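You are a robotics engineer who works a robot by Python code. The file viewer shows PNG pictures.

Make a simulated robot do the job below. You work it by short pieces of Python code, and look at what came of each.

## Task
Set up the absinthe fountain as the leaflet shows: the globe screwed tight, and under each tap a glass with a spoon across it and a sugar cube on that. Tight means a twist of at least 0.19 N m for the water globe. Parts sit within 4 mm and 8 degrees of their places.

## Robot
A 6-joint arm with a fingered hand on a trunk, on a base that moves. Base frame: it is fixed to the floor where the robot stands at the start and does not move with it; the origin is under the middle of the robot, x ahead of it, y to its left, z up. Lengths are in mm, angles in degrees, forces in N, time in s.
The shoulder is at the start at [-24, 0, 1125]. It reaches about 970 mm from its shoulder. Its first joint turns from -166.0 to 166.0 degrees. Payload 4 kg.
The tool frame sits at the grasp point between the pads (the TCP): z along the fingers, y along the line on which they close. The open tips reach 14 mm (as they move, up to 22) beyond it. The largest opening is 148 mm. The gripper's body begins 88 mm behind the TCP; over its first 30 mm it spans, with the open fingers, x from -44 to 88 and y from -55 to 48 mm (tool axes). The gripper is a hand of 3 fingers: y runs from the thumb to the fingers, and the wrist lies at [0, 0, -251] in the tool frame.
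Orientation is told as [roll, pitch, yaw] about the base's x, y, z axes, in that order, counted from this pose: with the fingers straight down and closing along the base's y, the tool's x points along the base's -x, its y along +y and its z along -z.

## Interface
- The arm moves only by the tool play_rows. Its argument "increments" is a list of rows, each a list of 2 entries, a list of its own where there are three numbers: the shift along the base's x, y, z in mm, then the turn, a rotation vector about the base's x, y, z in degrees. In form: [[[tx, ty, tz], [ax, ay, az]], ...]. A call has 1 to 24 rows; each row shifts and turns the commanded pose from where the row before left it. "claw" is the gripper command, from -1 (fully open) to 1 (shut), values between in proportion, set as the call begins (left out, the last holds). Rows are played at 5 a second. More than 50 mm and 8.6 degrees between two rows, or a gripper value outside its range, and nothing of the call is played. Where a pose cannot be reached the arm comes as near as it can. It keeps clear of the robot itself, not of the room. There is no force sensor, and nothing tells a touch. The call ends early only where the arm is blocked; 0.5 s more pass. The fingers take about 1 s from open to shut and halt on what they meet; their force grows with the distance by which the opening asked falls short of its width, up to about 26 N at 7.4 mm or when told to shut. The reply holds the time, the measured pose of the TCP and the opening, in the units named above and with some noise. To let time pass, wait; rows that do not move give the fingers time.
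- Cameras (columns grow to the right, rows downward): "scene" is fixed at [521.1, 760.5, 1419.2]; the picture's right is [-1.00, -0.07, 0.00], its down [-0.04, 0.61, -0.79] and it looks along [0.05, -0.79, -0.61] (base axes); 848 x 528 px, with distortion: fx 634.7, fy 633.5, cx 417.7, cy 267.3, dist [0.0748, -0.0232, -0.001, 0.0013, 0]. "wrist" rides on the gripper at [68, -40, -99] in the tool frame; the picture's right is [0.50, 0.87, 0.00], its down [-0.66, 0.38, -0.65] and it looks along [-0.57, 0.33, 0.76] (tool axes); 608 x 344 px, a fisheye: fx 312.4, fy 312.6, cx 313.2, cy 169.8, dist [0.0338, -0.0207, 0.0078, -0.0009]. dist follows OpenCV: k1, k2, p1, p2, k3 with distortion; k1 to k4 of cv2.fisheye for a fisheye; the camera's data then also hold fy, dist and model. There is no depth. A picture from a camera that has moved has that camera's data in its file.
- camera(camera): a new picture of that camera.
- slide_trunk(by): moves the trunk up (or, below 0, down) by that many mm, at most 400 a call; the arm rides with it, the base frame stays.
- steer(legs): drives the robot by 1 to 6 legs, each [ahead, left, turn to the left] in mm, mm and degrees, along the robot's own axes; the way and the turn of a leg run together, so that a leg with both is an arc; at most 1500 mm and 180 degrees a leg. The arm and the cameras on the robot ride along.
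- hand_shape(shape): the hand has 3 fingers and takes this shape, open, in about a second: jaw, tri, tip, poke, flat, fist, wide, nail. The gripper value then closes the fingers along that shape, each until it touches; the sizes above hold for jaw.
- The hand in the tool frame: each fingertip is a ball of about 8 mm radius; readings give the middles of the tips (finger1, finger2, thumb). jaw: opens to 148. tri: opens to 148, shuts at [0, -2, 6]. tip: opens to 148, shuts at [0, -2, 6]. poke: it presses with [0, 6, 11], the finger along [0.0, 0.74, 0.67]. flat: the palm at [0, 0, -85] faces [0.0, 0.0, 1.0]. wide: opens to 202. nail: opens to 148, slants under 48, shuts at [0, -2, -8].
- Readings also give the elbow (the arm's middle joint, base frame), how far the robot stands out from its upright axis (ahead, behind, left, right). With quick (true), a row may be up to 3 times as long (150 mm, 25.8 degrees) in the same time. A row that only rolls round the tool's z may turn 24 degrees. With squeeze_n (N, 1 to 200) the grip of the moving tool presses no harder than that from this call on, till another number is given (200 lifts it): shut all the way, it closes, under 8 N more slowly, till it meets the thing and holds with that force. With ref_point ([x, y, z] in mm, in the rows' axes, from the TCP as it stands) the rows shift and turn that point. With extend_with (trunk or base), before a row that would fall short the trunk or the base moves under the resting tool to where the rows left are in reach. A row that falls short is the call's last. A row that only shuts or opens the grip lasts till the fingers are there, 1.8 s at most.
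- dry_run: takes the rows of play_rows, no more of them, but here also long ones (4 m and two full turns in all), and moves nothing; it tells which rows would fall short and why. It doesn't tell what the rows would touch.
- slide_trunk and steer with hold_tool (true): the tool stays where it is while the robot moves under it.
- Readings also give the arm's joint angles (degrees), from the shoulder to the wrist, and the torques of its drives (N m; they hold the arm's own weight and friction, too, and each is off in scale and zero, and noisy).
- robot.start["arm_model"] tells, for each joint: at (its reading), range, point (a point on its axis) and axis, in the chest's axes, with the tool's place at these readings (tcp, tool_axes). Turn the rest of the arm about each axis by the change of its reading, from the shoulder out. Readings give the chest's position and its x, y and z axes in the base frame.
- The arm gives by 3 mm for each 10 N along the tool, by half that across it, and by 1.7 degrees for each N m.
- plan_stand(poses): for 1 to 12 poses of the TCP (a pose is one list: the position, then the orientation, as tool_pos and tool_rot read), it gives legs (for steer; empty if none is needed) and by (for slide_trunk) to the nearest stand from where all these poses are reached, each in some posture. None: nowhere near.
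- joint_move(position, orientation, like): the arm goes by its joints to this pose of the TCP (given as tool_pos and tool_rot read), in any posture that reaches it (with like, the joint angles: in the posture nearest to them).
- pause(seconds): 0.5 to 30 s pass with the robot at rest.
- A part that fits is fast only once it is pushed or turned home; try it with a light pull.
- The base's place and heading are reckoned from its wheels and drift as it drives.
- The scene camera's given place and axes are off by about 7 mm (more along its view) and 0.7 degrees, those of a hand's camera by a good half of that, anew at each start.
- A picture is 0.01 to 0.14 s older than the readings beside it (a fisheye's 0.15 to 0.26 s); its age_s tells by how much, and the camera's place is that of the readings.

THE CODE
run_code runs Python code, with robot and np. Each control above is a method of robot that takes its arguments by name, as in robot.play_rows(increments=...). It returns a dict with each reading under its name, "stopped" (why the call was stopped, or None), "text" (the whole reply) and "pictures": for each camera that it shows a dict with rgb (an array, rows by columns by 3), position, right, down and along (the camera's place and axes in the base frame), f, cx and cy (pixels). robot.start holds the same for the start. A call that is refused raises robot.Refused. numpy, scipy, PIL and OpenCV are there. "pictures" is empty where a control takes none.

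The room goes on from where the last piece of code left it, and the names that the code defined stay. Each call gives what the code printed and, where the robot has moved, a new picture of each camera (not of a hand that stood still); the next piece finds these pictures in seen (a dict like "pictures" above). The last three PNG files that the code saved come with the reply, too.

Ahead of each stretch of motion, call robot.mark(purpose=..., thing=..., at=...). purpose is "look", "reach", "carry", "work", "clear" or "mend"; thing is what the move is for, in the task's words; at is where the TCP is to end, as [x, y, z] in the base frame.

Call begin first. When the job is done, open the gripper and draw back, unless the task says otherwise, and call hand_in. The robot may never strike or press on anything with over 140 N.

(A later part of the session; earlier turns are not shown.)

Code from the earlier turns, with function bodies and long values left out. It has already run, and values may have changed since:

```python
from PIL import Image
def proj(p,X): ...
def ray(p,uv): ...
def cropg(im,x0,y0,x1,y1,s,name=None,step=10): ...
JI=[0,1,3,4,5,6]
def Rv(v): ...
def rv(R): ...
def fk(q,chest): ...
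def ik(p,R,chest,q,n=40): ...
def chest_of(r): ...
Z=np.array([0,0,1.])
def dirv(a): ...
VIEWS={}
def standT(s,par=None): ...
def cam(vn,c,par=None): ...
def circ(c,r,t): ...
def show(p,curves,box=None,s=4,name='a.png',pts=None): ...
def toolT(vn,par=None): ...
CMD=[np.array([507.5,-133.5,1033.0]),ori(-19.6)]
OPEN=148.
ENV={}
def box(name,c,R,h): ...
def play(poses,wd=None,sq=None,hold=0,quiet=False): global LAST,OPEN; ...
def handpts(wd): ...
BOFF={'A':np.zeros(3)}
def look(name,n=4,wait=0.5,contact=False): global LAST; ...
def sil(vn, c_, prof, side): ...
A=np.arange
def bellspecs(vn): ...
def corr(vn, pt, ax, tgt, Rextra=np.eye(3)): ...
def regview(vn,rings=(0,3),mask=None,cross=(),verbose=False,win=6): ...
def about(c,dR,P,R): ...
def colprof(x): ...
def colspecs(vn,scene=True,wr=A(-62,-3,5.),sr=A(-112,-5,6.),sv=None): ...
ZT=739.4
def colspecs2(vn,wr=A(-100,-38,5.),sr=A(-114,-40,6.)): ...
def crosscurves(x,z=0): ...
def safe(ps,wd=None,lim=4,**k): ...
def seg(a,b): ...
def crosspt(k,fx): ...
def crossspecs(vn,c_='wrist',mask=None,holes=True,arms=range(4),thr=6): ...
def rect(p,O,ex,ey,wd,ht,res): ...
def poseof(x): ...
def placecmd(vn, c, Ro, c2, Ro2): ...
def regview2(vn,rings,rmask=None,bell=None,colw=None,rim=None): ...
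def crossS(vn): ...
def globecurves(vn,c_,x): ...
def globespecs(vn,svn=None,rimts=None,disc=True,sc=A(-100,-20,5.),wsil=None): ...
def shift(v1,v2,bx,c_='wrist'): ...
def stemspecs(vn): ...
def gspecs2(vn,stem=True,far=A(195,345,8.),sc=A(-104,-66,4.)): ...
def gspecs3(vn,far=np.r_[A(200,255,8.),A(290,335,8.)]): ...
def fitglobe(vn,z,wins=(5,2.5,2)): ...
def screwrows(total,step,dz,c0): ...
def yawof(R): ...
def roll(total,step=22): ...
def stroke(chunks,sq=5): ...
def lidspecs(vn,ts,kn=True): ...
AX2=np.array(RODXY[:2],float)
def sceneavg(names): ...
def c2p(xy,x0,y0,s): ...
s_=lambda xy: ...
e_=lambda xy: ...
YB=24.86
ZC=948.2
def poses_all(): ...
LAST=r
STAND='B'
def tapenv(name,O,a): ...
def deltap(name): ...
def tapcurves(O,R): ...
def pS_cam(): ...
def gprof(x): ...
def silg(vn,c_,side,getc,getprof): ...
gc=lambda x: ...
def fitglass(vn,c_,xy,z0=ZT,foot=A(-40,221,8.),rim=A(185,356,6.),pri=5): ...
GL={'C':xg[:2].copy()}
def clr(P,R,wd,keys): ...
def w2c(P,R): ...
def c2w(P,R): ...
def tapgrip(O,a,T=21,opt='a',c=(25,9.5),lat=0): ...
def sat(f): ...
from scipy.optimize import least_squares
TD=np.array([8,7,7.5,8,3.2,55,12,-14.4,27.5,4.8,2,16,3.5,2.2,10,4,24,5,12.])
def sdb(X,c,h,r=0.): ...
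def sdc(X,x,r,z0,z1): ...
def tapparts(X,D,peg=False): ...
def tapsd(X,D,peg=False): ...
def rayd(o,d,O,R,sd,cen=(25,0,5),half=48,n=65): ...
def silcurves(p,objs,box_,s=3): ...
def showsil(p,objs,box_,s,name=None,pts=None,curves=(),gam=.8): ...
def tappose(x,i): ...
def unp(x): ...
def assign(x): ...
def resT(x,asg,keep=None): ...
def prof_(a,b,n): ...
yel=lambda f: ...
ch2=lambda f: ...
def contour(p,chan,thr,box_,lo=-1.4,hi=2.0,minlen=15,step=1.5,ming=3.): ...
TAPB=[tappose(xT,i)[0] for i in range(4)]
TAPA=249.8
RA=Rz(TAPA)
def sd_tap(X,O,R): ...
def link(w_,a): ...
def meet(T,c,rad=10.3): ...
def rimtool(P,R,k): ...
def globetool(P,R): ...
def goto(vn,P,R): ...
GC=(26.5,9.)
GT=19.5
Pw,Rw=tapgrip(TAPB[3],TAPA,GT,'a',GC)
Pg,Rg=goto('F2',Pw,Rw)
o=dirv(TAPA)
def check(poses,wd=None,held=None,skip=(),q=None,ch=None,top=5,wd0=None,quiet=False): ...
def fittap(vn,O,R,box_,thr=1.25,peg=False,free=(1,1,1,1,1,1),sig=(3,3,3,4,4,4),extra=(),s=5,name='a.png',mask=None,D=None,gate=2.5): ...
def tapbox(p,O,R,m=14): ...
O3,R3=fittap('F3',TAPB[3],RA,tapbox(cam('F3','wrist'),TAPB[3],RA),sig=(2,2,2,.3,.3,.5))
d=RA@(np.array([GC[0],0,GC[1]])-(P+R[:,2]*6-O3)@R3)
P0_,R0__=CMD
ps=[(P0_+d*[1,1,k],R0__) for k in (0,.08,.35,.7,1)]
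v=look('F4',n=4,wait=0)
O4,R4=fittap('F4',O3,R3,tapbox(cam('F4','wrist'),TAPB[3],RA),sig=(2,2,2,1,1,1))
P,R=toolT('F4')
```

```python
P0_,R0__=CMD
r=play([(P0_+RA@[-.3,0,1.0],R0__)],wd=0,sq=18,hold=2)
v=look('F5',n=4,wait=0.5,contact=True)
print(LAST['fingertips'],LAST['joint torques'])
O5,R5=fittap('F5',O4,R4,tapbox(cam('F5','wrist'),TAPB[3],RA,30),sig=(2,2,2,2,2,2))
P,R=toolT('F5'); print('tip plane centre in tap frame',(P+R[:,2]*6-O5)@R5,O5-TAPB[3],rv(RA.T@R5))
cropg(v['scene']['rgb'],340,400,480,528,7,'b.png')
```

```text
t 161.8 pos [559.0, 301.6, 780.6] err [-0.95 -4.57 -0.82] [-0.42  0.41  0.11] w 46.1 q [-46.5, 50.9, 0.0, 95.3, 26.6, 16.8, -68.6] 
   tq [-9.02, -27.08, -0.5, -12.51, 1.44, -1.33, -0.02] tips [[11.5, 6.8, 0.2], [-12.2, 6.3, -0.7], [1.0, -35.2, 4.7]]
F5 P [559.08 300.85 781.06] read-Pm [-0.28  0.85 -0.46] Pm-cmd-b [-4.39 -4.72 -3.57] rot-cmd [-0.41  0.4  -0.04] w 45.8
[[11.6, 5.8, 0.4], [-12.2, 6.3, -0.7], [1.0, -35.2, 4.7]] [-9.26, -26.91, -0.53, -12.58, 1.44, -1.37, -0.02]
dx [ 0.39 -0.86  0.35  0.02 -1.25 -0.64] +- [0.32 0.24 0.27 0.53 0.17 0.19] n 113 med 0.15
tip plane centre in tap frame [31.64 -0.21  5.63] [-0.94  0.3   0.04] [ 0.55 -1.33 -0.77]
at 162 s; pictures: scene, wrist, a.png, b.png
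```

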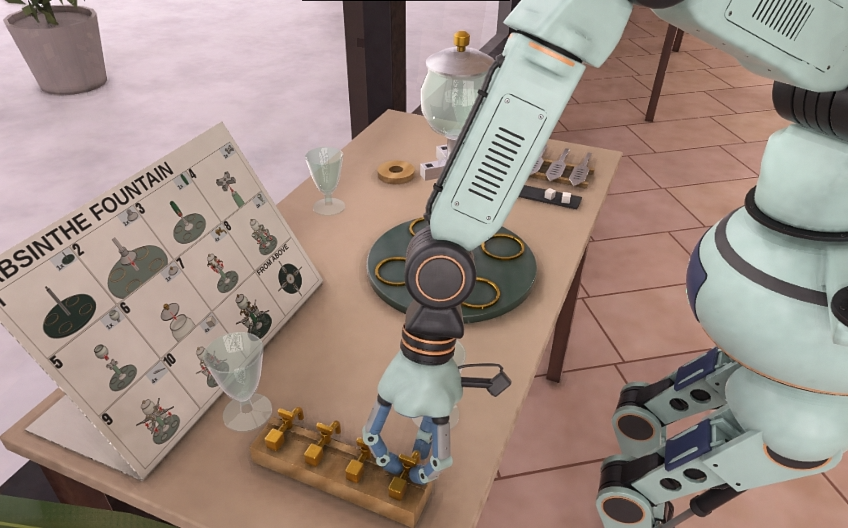

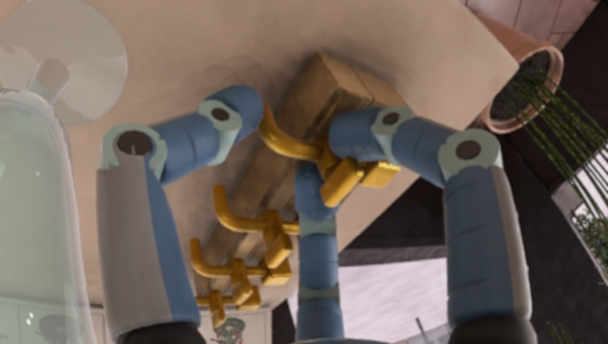

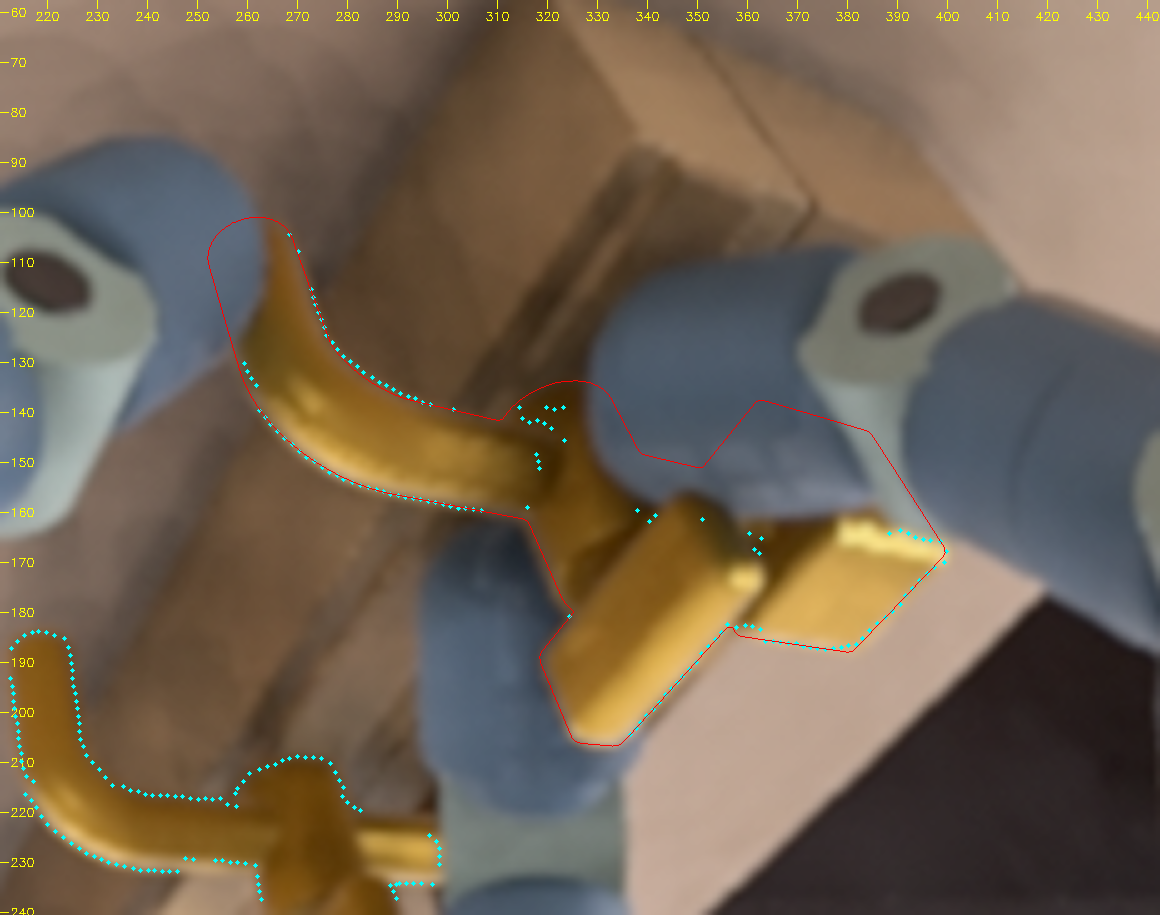

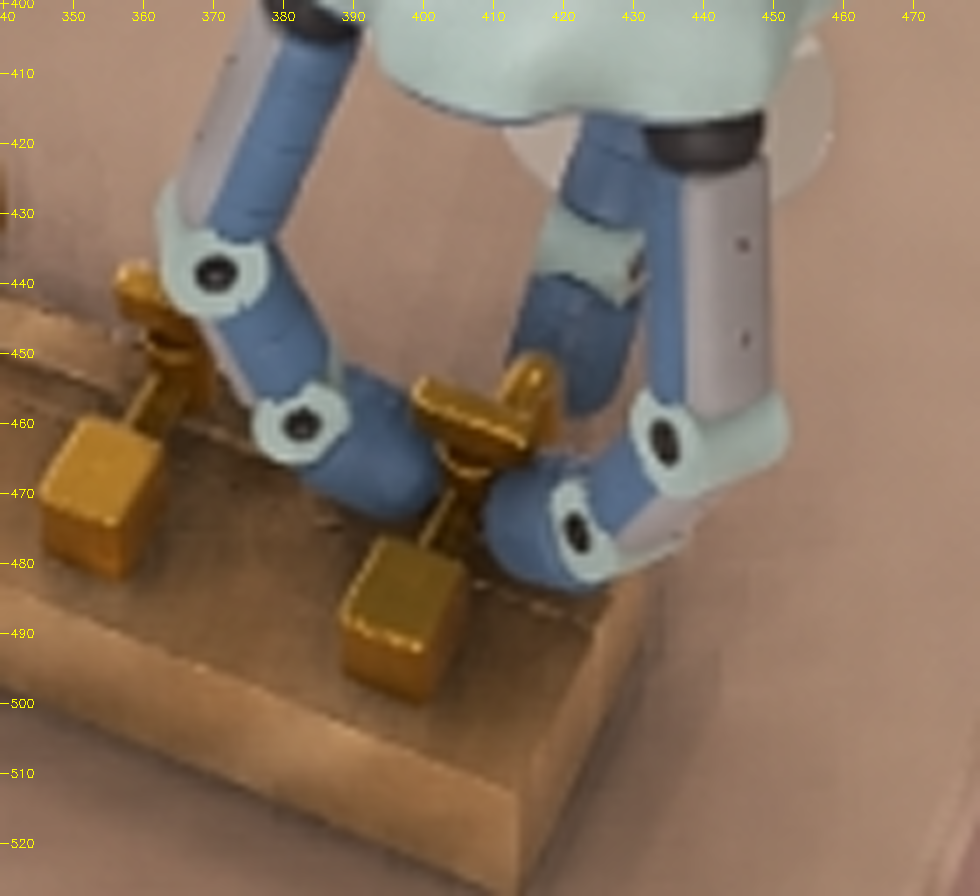

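```python
for k in ('C2','C3','C4','C5','E2','E3','F4','F5'): print(k,VIEWS[k]['last']['width'],VIEWS[k]['last']['fingertips'],np.hypot(*np.array(VIEWS[k]['last']['fingertips'])[:,:2].T).round(1))
def wrench(dtau,r=None):
    r=r or LAST; P,Q,pts,axs=fk(np.array(r['joint angles'],float),chest_of(r)); J=np.array([np.r_[np.cross(axs[i],P-pts[i])/1000,axs[i]] for i in JI])
    Aa=np.vstack([J/np.array([.4,.4,.3,.1,.1,.06])[:,None],np.diag([.01,.01,.01,4,4,4])]); b=np.r_[np.array(dtau)[JI]/np.array([.4,.4,.3,.1,.1,.06]),np.zeros(6)]
    return np.linalg.lstsq(Aa,b,rcond=None)[0]
t3=np.array(VIEWS['F3']['last']['joint torques']); 
for k in ('F4','F5'):
    w_=wrench(np.array(VIEWS[k]['last']['joint torques'])-t3); print(k,w_[:3]@RA,w_[3:]@RA)
Image.fromarray(np.hstack([cropg(VIEWS[k]['scene']['rgb'],425,380,475,445,8) for k in ('F1s','F3','F4','F5')])).save('a.png')
ims=[]
for k in ('F4','F5'):
    ims.append(show(cam(k,'wrist'),[circ([*GL['C'],ZT+114.6],35.4,A(0,361,3.)),circ([*GL['C'],ZT+1.5],32.1,A(0,361,3.))],[0,0,180,344],3,None))
Image.fromarray(np.hstack(ims)).save('b.png')
```

```text
C2 109.1 [[52.5, 30.0, 6.3], [-52.7, 30.8, 6.5], [0.2, -62.4, 6.3]] [60.5 61.  62.4]
C3 74.1 [[25.6, 18.5, 4.0], [-24.7, 19.2, 3.9], [0.1, -57.1, 5.4]] [31.6 31.3 57.1]
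C4 74.9 [[26.9, 17.0, 4.5], [-26.8, 17.7, 3.6], [-0.4, -59.0, 5.1]] [31.8 32.1 59. ]
C5 74.9 [[26.9, 17.0, 4.5], [-24.6, 16.8, 4.1], [-0.4, -59.0, 5.1]] [31.8 29.8 59. ]
E2 17.3 [[14.7, 8.8, 5.0], [-14.5, 7.7, 5.3], [-0.1, -16.0, 6.8]] [17.1 16.4 16. ]
E3 17.8 [[14.2, 7.4, 4.9], [-12.9, 8.2, 6.2], [-0.1, -16.0, 6.8]] [16.  15.3 16. ]
F4 64.2 [[32.7, 18.4, 5.1], [-32.7, 18.6, 5.8], [0.7, -41.6, 5.5]] [37.5 37.6 41.6]
F5 45.8 [[11.6, 5.8, 0.4], [-12.2, 6.3, -0.7], [1.0, -35.2, 4.7]] [13.  13.7 35.2]
F4 [-2.76 -0.15 -1.66] [-0.04  0.01 -0.01]
F5 [-16.7   -0.61   3.6 ] [-0.13  0.09 -0.05]
at 162 s; pictures: a.png, b.png
```

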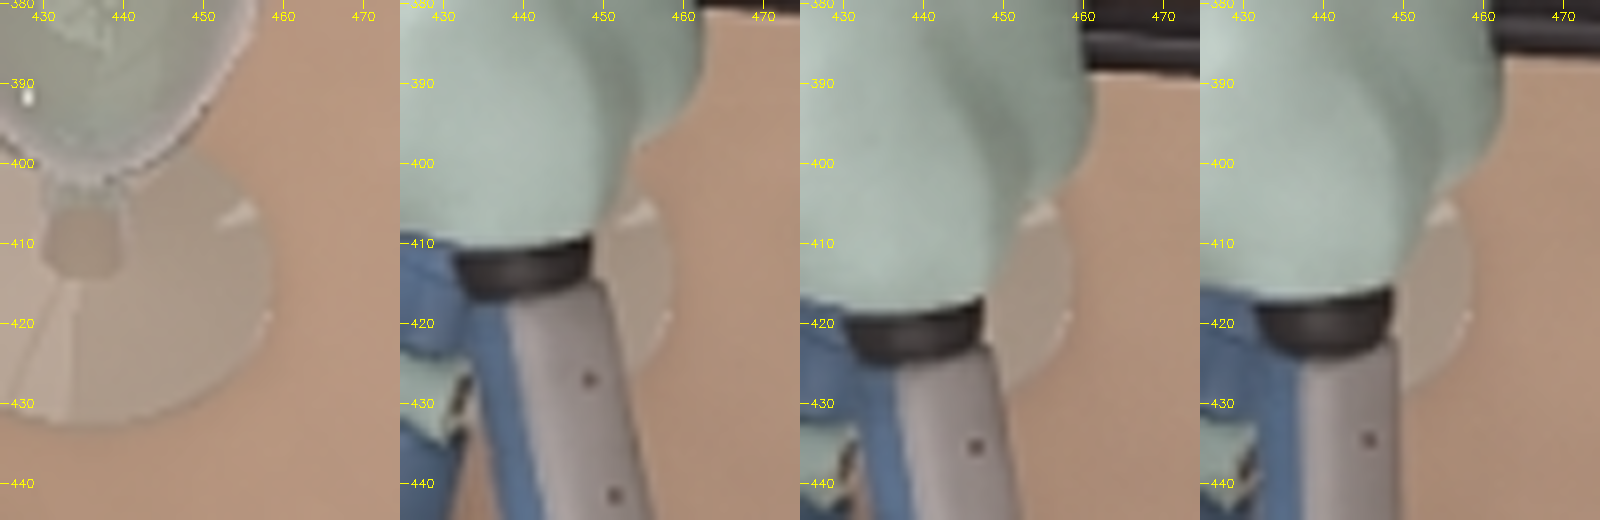

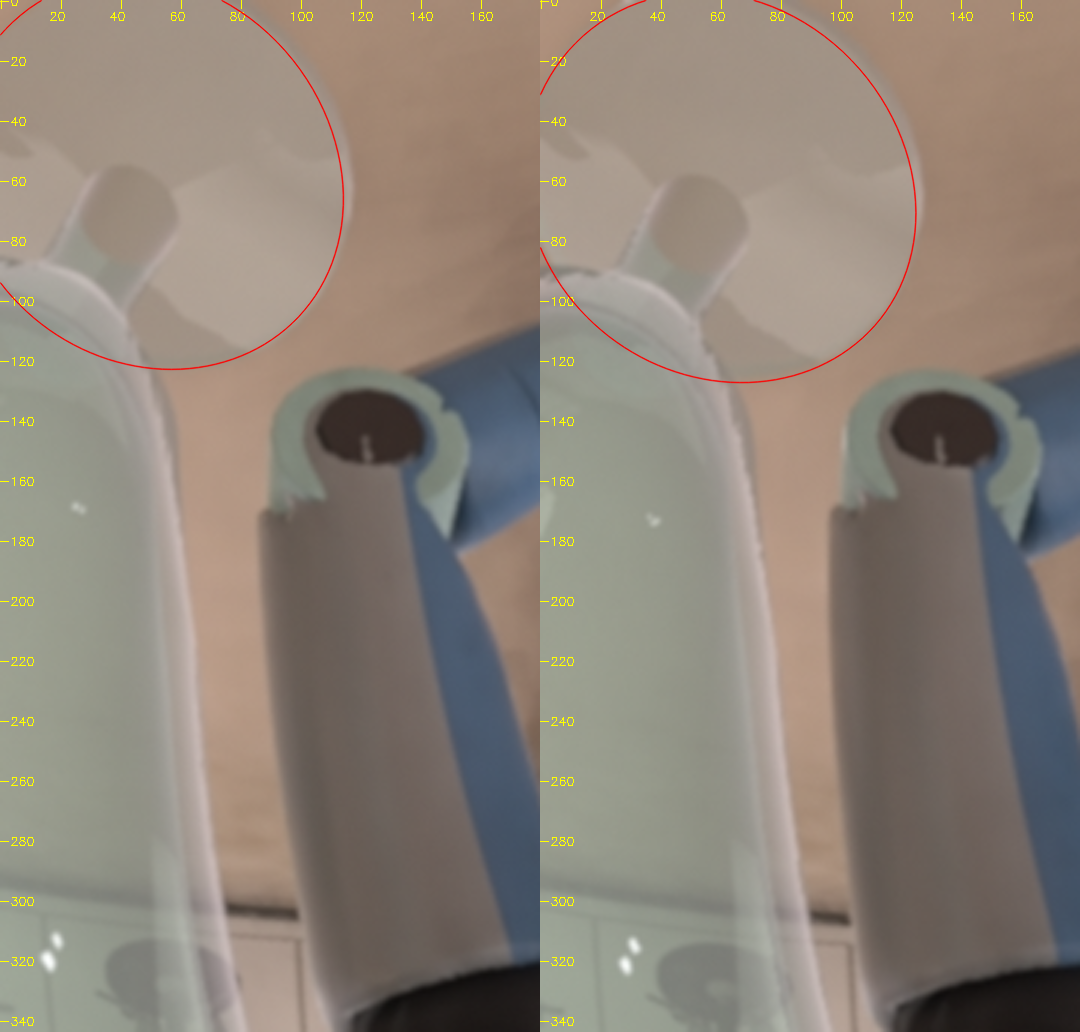

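```python
P0_,R0__=CMD
r=play([(P0_+RA@[-1.2,0,1.2],R0__)],wd=0,sq=4,hold=2)
v=look('F6',n=4,wait=0,contact=True)
w_=wrench(np.array(LAST['joint torques'])-t3); print(w_[:3]@RA)
O5,R5=fittap('F6',O4,R4,tapbox(cam('F6','wrist'),TAPB[3],RA,30),sig=(2,2,2,1,2,1))
P,R=toolT('F6'); print('tip plane centre in tap frame',(P+R[:,2]*6-O5)@R5,O5-TAPB[3],rv(RA.T@R5))
print('tips in tap frame',(np.array(LAST['fingertips'])@R.T+P-O5)@R5)
cropg(v['scene']['rgb'],340,400,480,528,7,'b.png')
```

```text
t 163.4 pos [560.7, 304.7, 782.4] err [ 0.34 -2.6  -0.22] [-0.27  0.25  0.01] w 51.0 q [-46.7, 50.7, 0.0, 95.1, 26.4, 17.0, -68.3] 
   tq [-6.69, -23.57, -0.43, -9.8, 1.03, -0.91, -0.12] tips [[22.5, 12.9, 2.6], [-21.6, 13.1, 3.4], [0.3, -39.3, 7.6]]
F6 P [560.54 303.54 782.84] read-Pm [ 0.16  1.16 -0.44] Pm-cmd-b [-3.35 -3.16 -2.98] rot-cmd [-0.25  0.24 -0.06] w 51.0
[-11.48  -0.14  -0.48]
dx [ 0.3  -0.46 -0.86  0.58 -0.35 -0.18] +- [0.2  0.16 0.19 0.36 0.15 0.14] n 153 med 0.18
tip plane centre in tap frame [28.78 -0.22  8.76] [-0.56  0.43 -0.77] [ 1.12 -0.43 -0.3 ]
tips in tap frame [[ 17.9  -22.64  16.71]
 [ 17.12  21.43  15.09]
 [ 65.33  -0.56  -5.77]]
at 164 s; pictures: scene, wrist, a.png, b.png
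```

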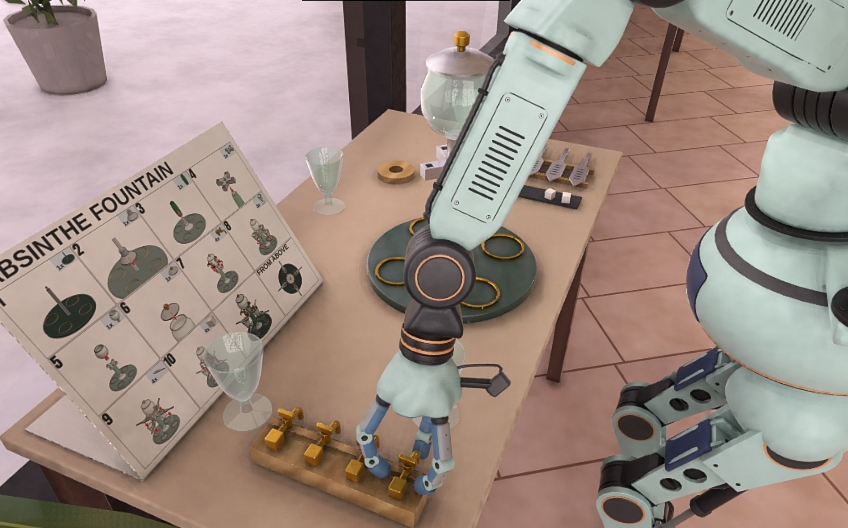

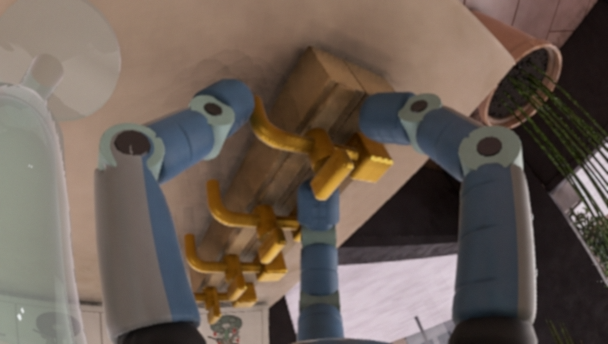

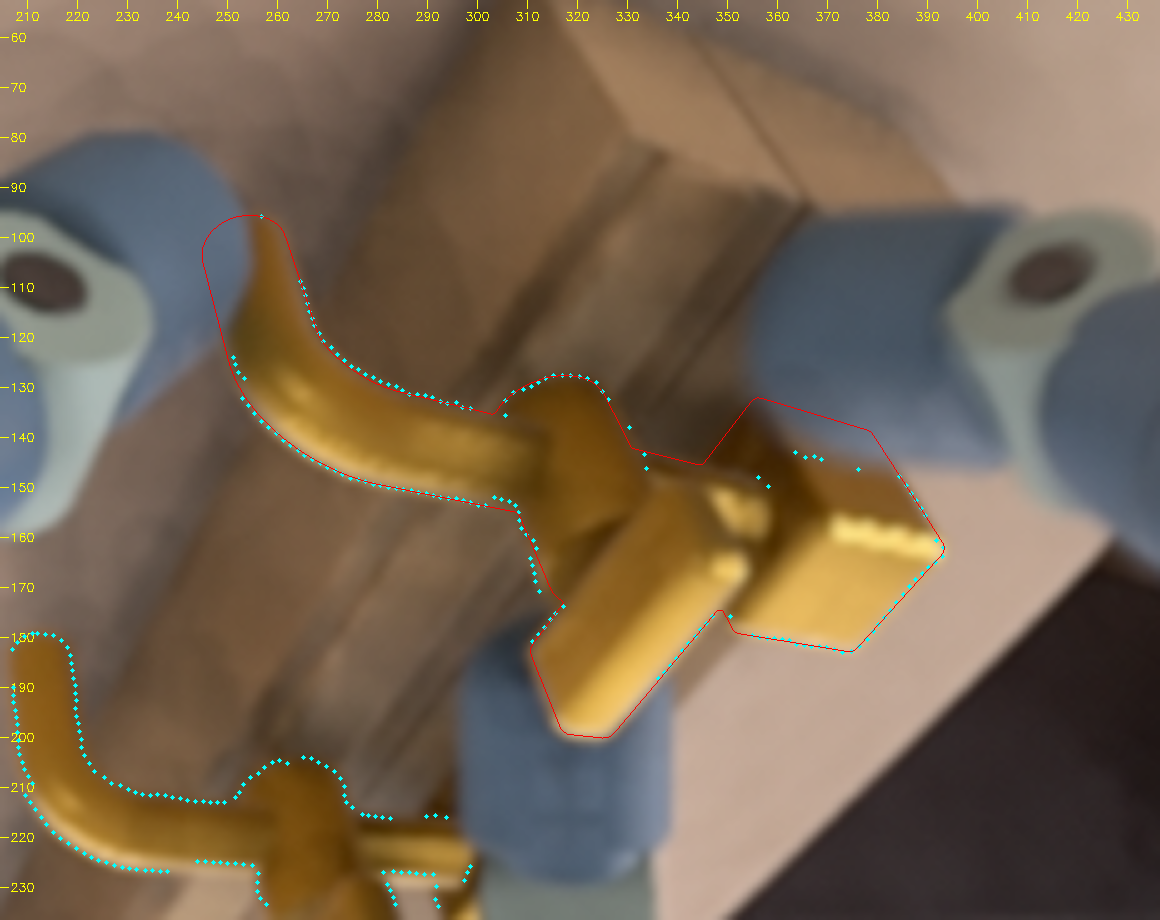

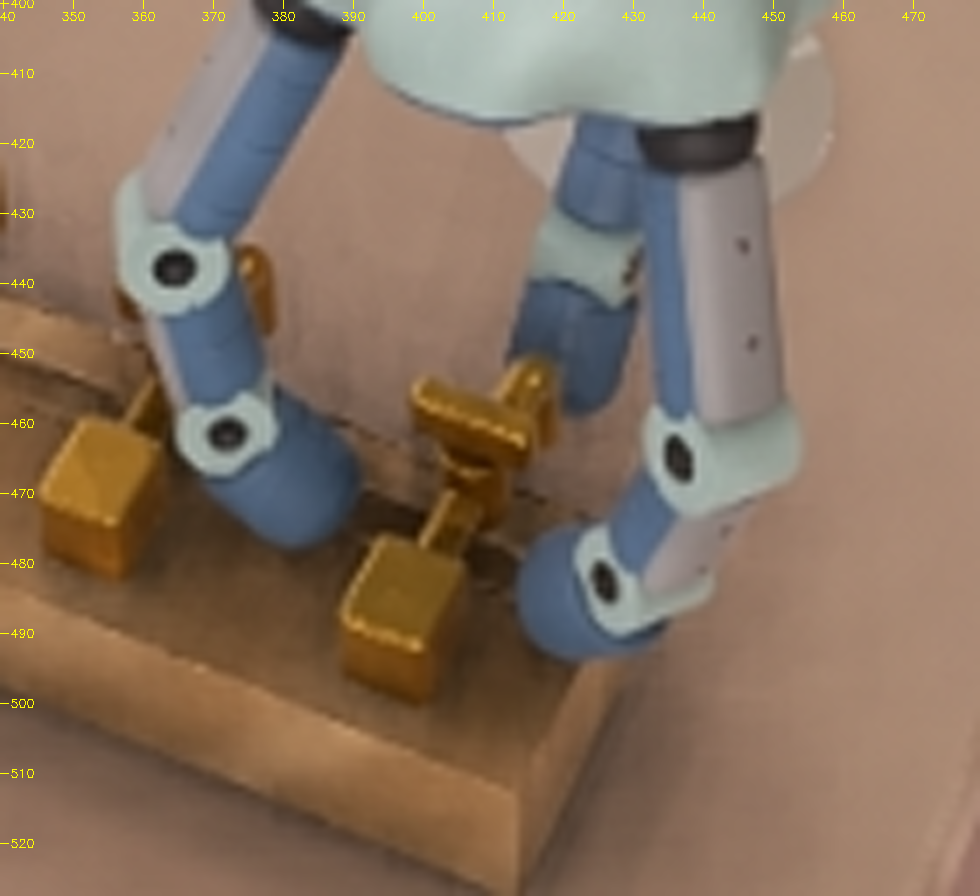

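```python
P0_,R0__=CMD
robot.mark(purpose='mend',thing='tap',at=[float(x) for x in P0_+RA@[4.4,-.5,-.5]])
r=play([(P0_+RA@[4.4,-.5,-.5],R0__)],wd=66,sq=18,hold=2)
v=look('F7',n=3,wait=0)
print(v['r'].get('fingertips'),v['r'].get('width'))
w_=wrench(np.array(LAST['joint torques'])-t3); print(w_[:3]@RA)
O5,R5=fittap('F7',O4,R4,tapbox(cam('F7','wrist'),TAPB[3],RA,30),sig=(2,2,2,.5,.5,.5))
P,R=toolT('F7'); print('tip plane centre in tap frame',(P+R[:,2]*6-O5)@R5,O5-TAPB[3],rv(RA.T@R5))
print('tips in tap frame',(np.array(LAST['fingertips'])@R.T+P-O5)@R5)
cropg(v['scene']['rgb'],340,400,480,528,7,'b.png')
```

```text
t 165.4 pos [560.9, 305.1, 782.5] err [2.53 1.76 0.38] [ 0.04 -0.08 -0.09] w 65.7 q [-46.5, 50.6, 0.0, 95.5, 28.3, 16.4, -70.3] 
   tq [-2.62, -21.77, -0.43, -5.4, 0.26, -0.04, -0.13] tips [[35.2, 19.5, 6.0], [-34.5, 20.1, 5.9], [-0.1, -43.1, 5.7]]
F7 P [560.82 303.77 783.53] read-Pm [ 0.54  0.88 -0.26] Pm-cmd-b [-1.53  1.48 -2.56] rot-cmd [ 0.08 -0.08 -0.1 ] w 65.7
None None
[ 0.2  -0.89  0.49]
dx [ 0.26 -0.22 -0.13 -0.27 -0.04 -0.16] +- [0.17 0.13 0.16 0.24 0.13 0.12] n 204 med 0.21
tip plane centre in tap frame [28.46 -0.24  8.75] [-0.45  0.49  0.09] [ 0.26 -0.12 -0.29]
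tips in tap frame [[ 10.3  -35.54  15.35]
 [  9.33  34.16  15.44]
 [ 69.2    0.07  -5.34]]
at 165 s; pictures: scene, wrist, a.png, b.png
```

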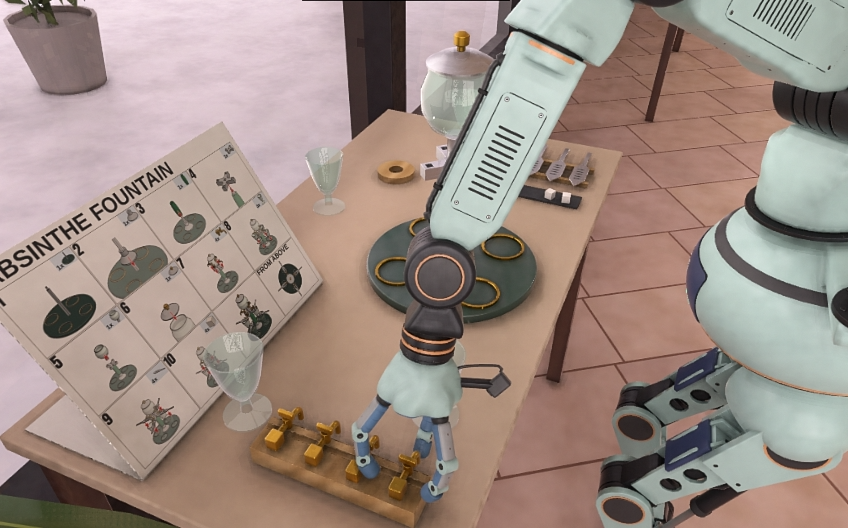

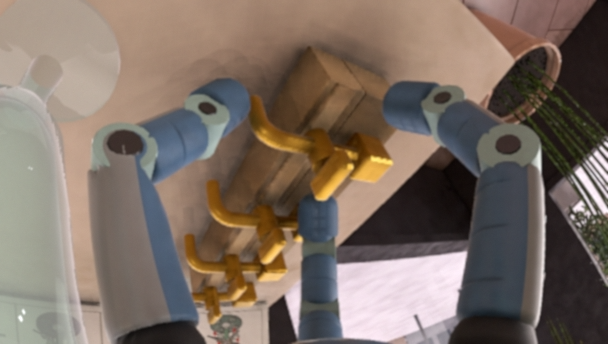

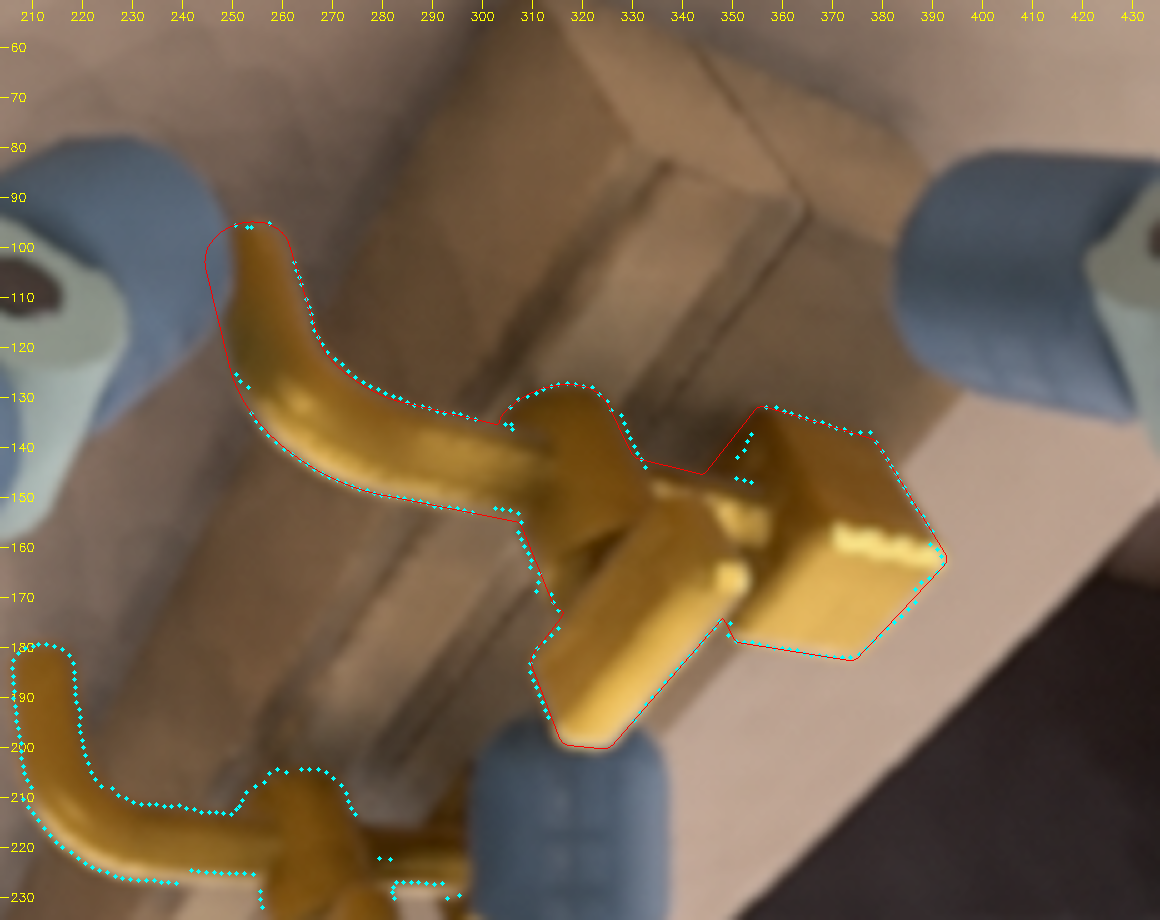

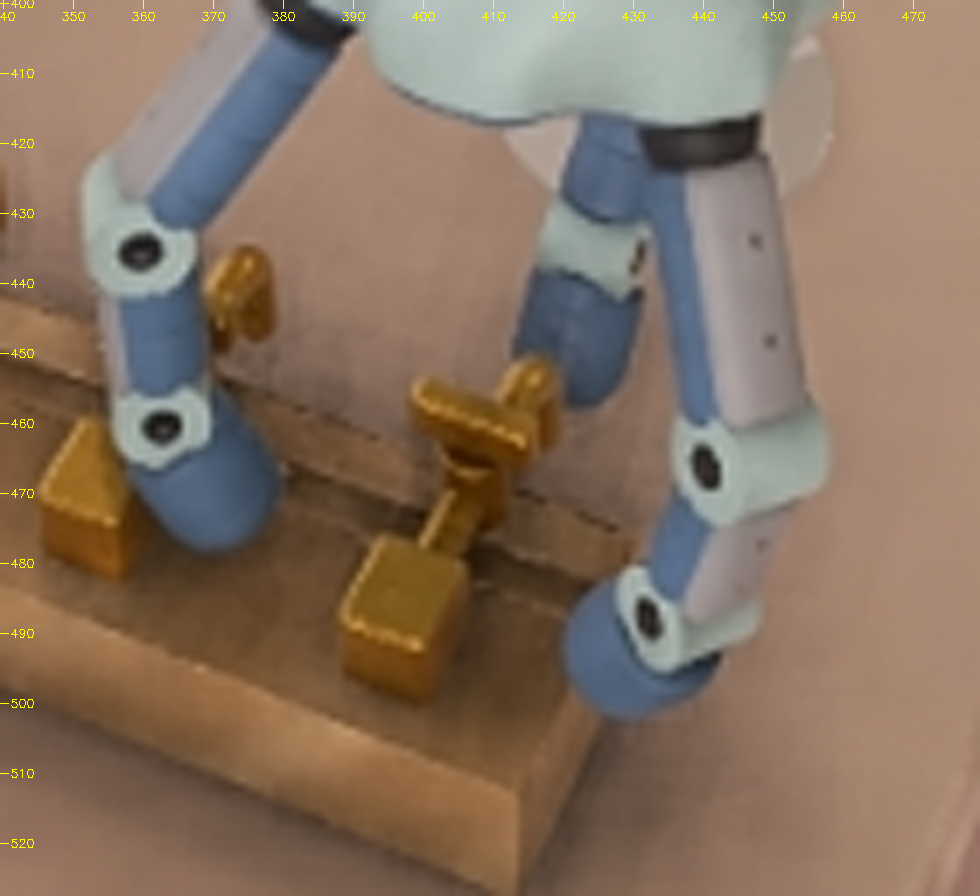

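```python
robot.mark(purpose='reach',thing='tap',at=[float(x) for x in CMD[0]])
r=play([],wd=0,sq=18,hold=1)
v=look('F8',n=4,wait=0.5,contact=True); print(LAST['fingertips'])
w_=wrench(np.array(LAST['joint torques'])-t3); print(w_[:3]@RA)
O5,R5=fittap('F8',O4,R4,tapbox(cam('F8','wrist'),TAPB[3],RA,30),sig=(2,2,2,1,2,1))
P,R=toolT('F8'); print('tip plane centre in tap frame',(P+R[:,2]*6-O5)@R5,O5-TAPB[3],rv(RA.T@R5))
print('tips in tap frame',(np.array(LAST['fingertips'])@R.T+P-O5)@R5)
cropg(v['scene']['rgb'],340,400,480,528,7,'b.png')
```

```text
t 168.1 pos [560.2, 304.4, 783.7] err [1.83 1.06 1.58] [ 0.13 -0.11 -0.09] w 33.9 q [-46.5, 50.5, 0.0, 95.6, 28.4, 16.5, -70.4] 
   tq [-1.94, -19.75, -0.22, -4.89, 0.07, 0.19, -0.03] tips [[8.8, 5.6, 6.3], [-9.4, 5.0, 6.5], [-0.3, -39.1, 4.5]]
F8 P [559.71 303.09 783.55] read-Pm [0.39 1.21 0.05] Pm-cmd-b [-2.18  0.35 -1.78] rot-cmd [ 0.07 -0.08  0.02] w 33.5
[[8.8, 5.6, 6.3], [-9.4, 5.0, 6.5], [-0.1, -38.3, 5.3]]
[ 1.26 -0.57 -2.11]
dx [ 1.29 -0.77 -0.52  0.07  0.28 -0.2 ] +- [0.28 0.23 0.27 0.81 0.26 0.24] n 98 med 0.18
tip plane centre in tap frame [28.46 -0.5   9.19] [-1.23 -0.26 -0.16] [ 0.6   0.2  -0.33]
tips in tap frame [[23.15 -9.34 10.82]
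 [23.49  8.86 10.27]
 [64.87 -0.18 -2.71]]
at 169 s; pictures: scene, wrist, a.png, b.png
```

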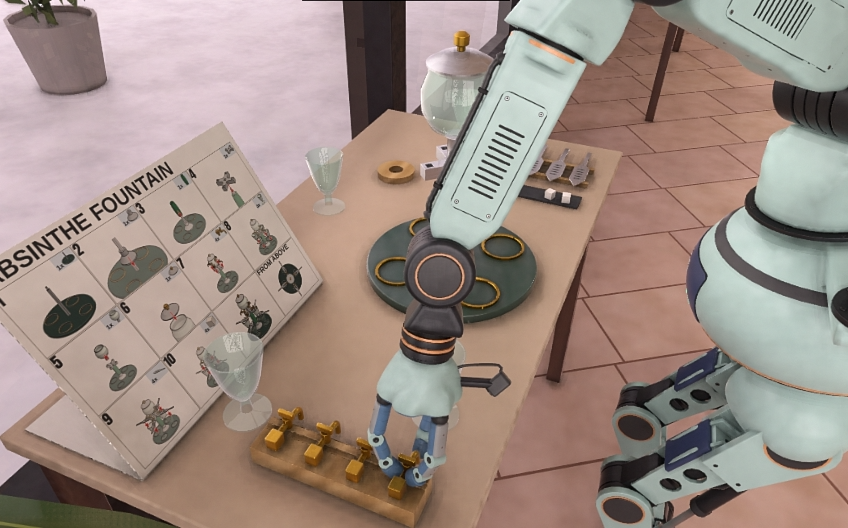

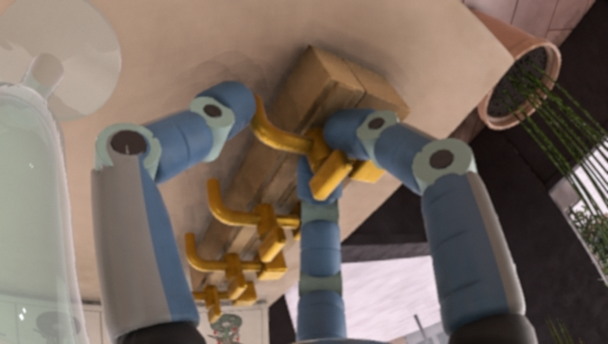

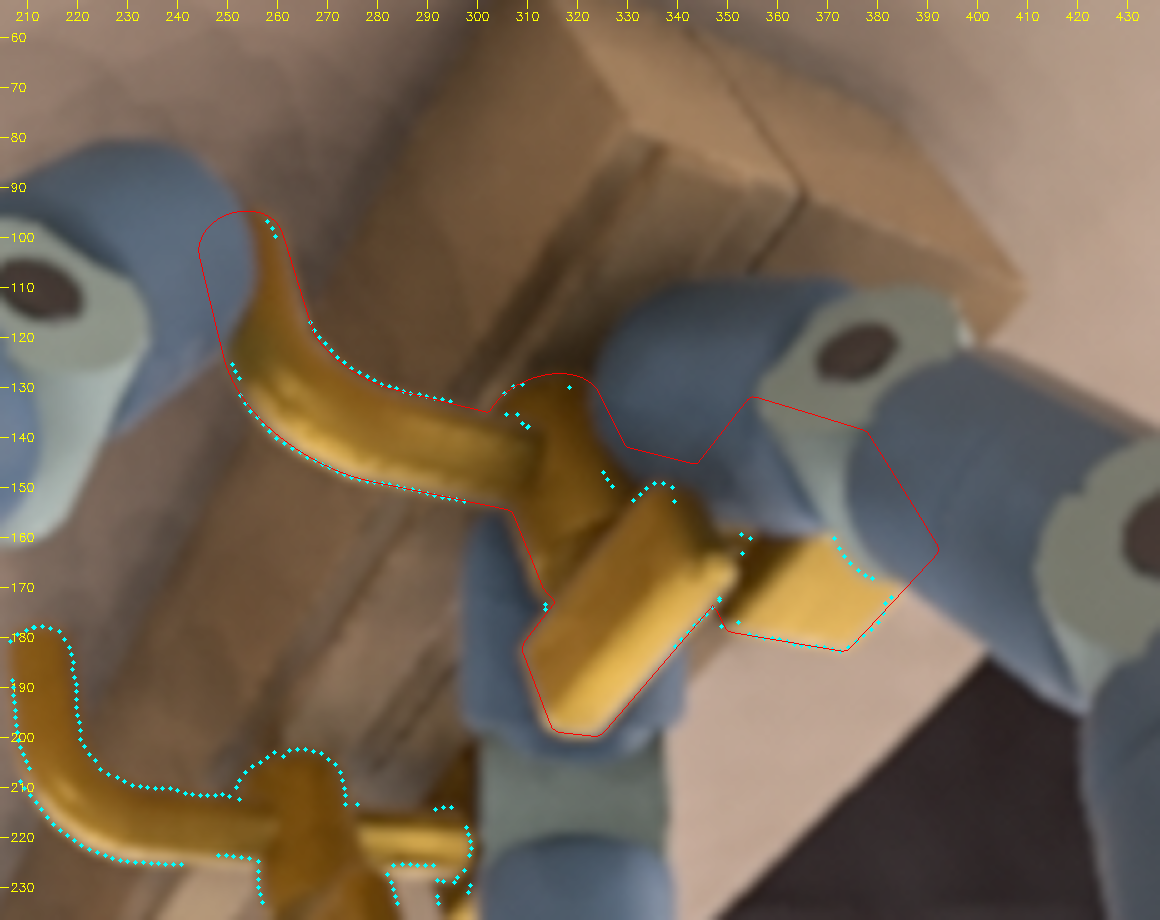

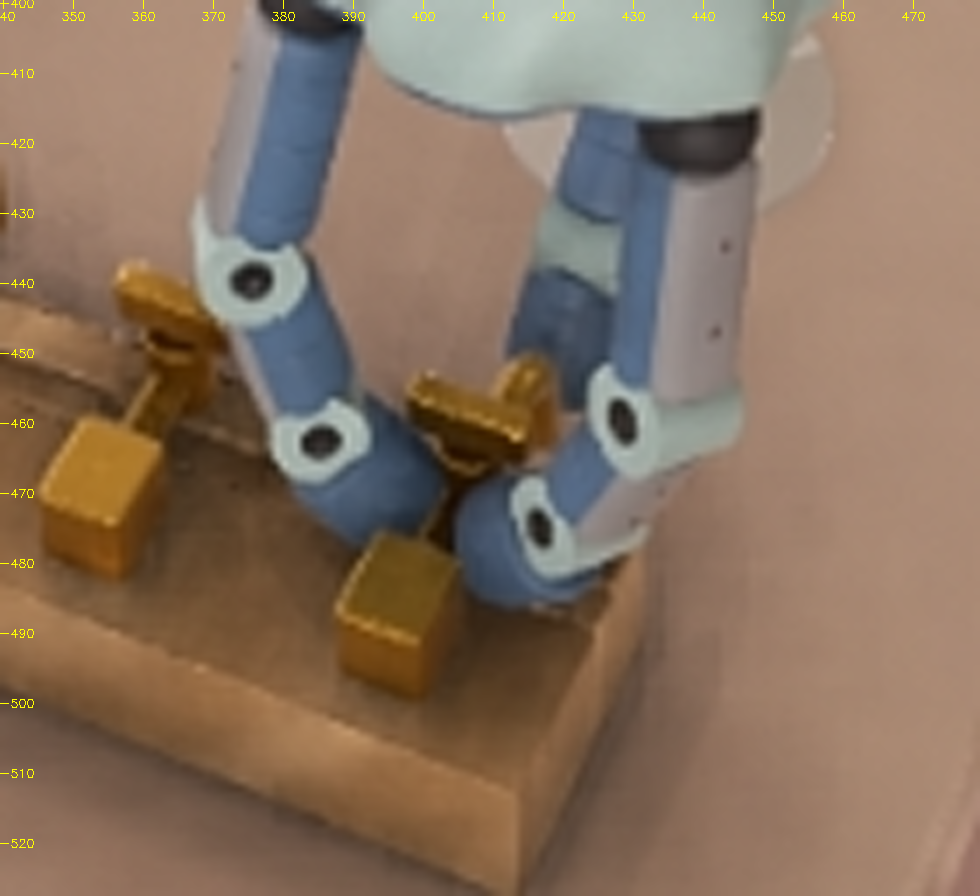

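```python
BOFF['B']=np.array([1.9,-.2,1.3])
P0_,R0__=CMD; o=dirv(TAPA)
ps=[(P0_+Z*z-o*d,R0__) for z,d in [(3,0),(8,0),(14,0),(24,4),(42,13)]]
for k in range(5): check(ps[k:k+1],62,wd0=62,top=2,skip=('T3','T2','rack','ridge'))
robot.mark(purpose='carry',thing='tap',at=[float(x) for x in np.array([*AX2,ZC+15])+dirv(YB+180)*75])
r=play(ps)
v=look('F9',n=4); print(LAST['fingertips'])
P8,R8=toolT('F8'); P,R=toolT('F9'); O9=P+R@R8.T@(O5-P8); R9=R@R8.T@R5
O9,R9=fittap('F9',O9,R9,tapbox(cam('F9','wrist'),O9,R9,30),sig=(2,2,2,3,3,3),peg=True)
print('tip plane centre in tap frame',(P+R[:,2]*6-O9)@R9,O9-TAPB[3],rv(RA.T@R9))
showsil(cam('F9','scene'),[(O9,R9,lambda X:tapsd(X,TD,True),{})],(350,420,460,528),9,'b.png');
```

```text
n 1 ikerr 0.0 qend [-47.  50.   0.  96.  28.  17. -70.] maxdq [0. 0. 0. 0. 0. 0. 0.] min|J6| 16.0
  clear [('glassC', (5.6, 0, 25)), ('table', (17.4, 0, 35))]
n 1 ikerr 0.1 qend [-47.  50.   0.  96.  27.  17. -69.] maxdq [0. 1. 0. 0. 1. 1. 1.] min|J6| 16.0
  clear [('glassC', (4.7, 0, 26)), ('table', (22.4, 0, 35))]
n 1 ikerr 0.0 qend [-47.  49.   0.  96.  26.  18. -68.] maxdq [0. 2. 0. 1. 2. 1. 2.] min|J6| 16.0
  clear [('glassC', (3.5, 0, 26)), ('table', (28.4, 0, 35))]
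n 1 ikerr 0.0 qend [-47.  48.   0.  96.  24.  19. -66.] maxdq [1. 3. 0. 0. 4. 2. 4.] min|J6| 16.0
  clear [('glassC', (5.4, 0, 27)), ('table', (38.4, 0, 35))]
n 1 ikerr 0.1 qend [-48.  46.   0.  95.  21.  21. -62.] maxdq [1. 4. 0. 1. 7. 4. 9.] min|J6| 16.0
  clear [('glassC', (11.2, 0, 27)), ('table', (56.4, 0, 35))]
t 170.1 pos [566.1, 316.5, 825.3] err [3.24 0.96 1.18] [ 0.07  0.02 -0.09] w 33.4 q [-47.9, 46.6, 0.0, 94.6, 21.2, 20.5, -61.6] 
   tq [-1.77, -21.85, -0.09, -6.4, 0.19, -0.03, -0.13] tips [[9.1, 5.2, 5.8], [-8.8, 5.0, 6.1], [-0.1, -38.3, 5.3]]
F9 P [566.04 316.2  825.19] read-Pm [ 0.01 -0.27  0.62] Pm-cmd-b [ 1.82  1.23 -0.34] rot-cmd [ 0.13 -0.08 -0.09] w 33.5
[[9.1, 6.8, 5.3], [-8.8, 5.0, 6.1], [-0.1, -38.3, 5.3]]
dx [ 0.99 -0.51  1.13  1.32  2.75 -0.14] +- [0.26 0.24 0.3  0.43 0.33 0.25] n 114 med 0.37
tip plane centre in tap frame [27.57 -0.03  8.18] [ 4.7  12.43 43.85] [ 1.91  3.01 -0.57]
at 171 s; pictures: scene, wrist, a.png, b.png
```

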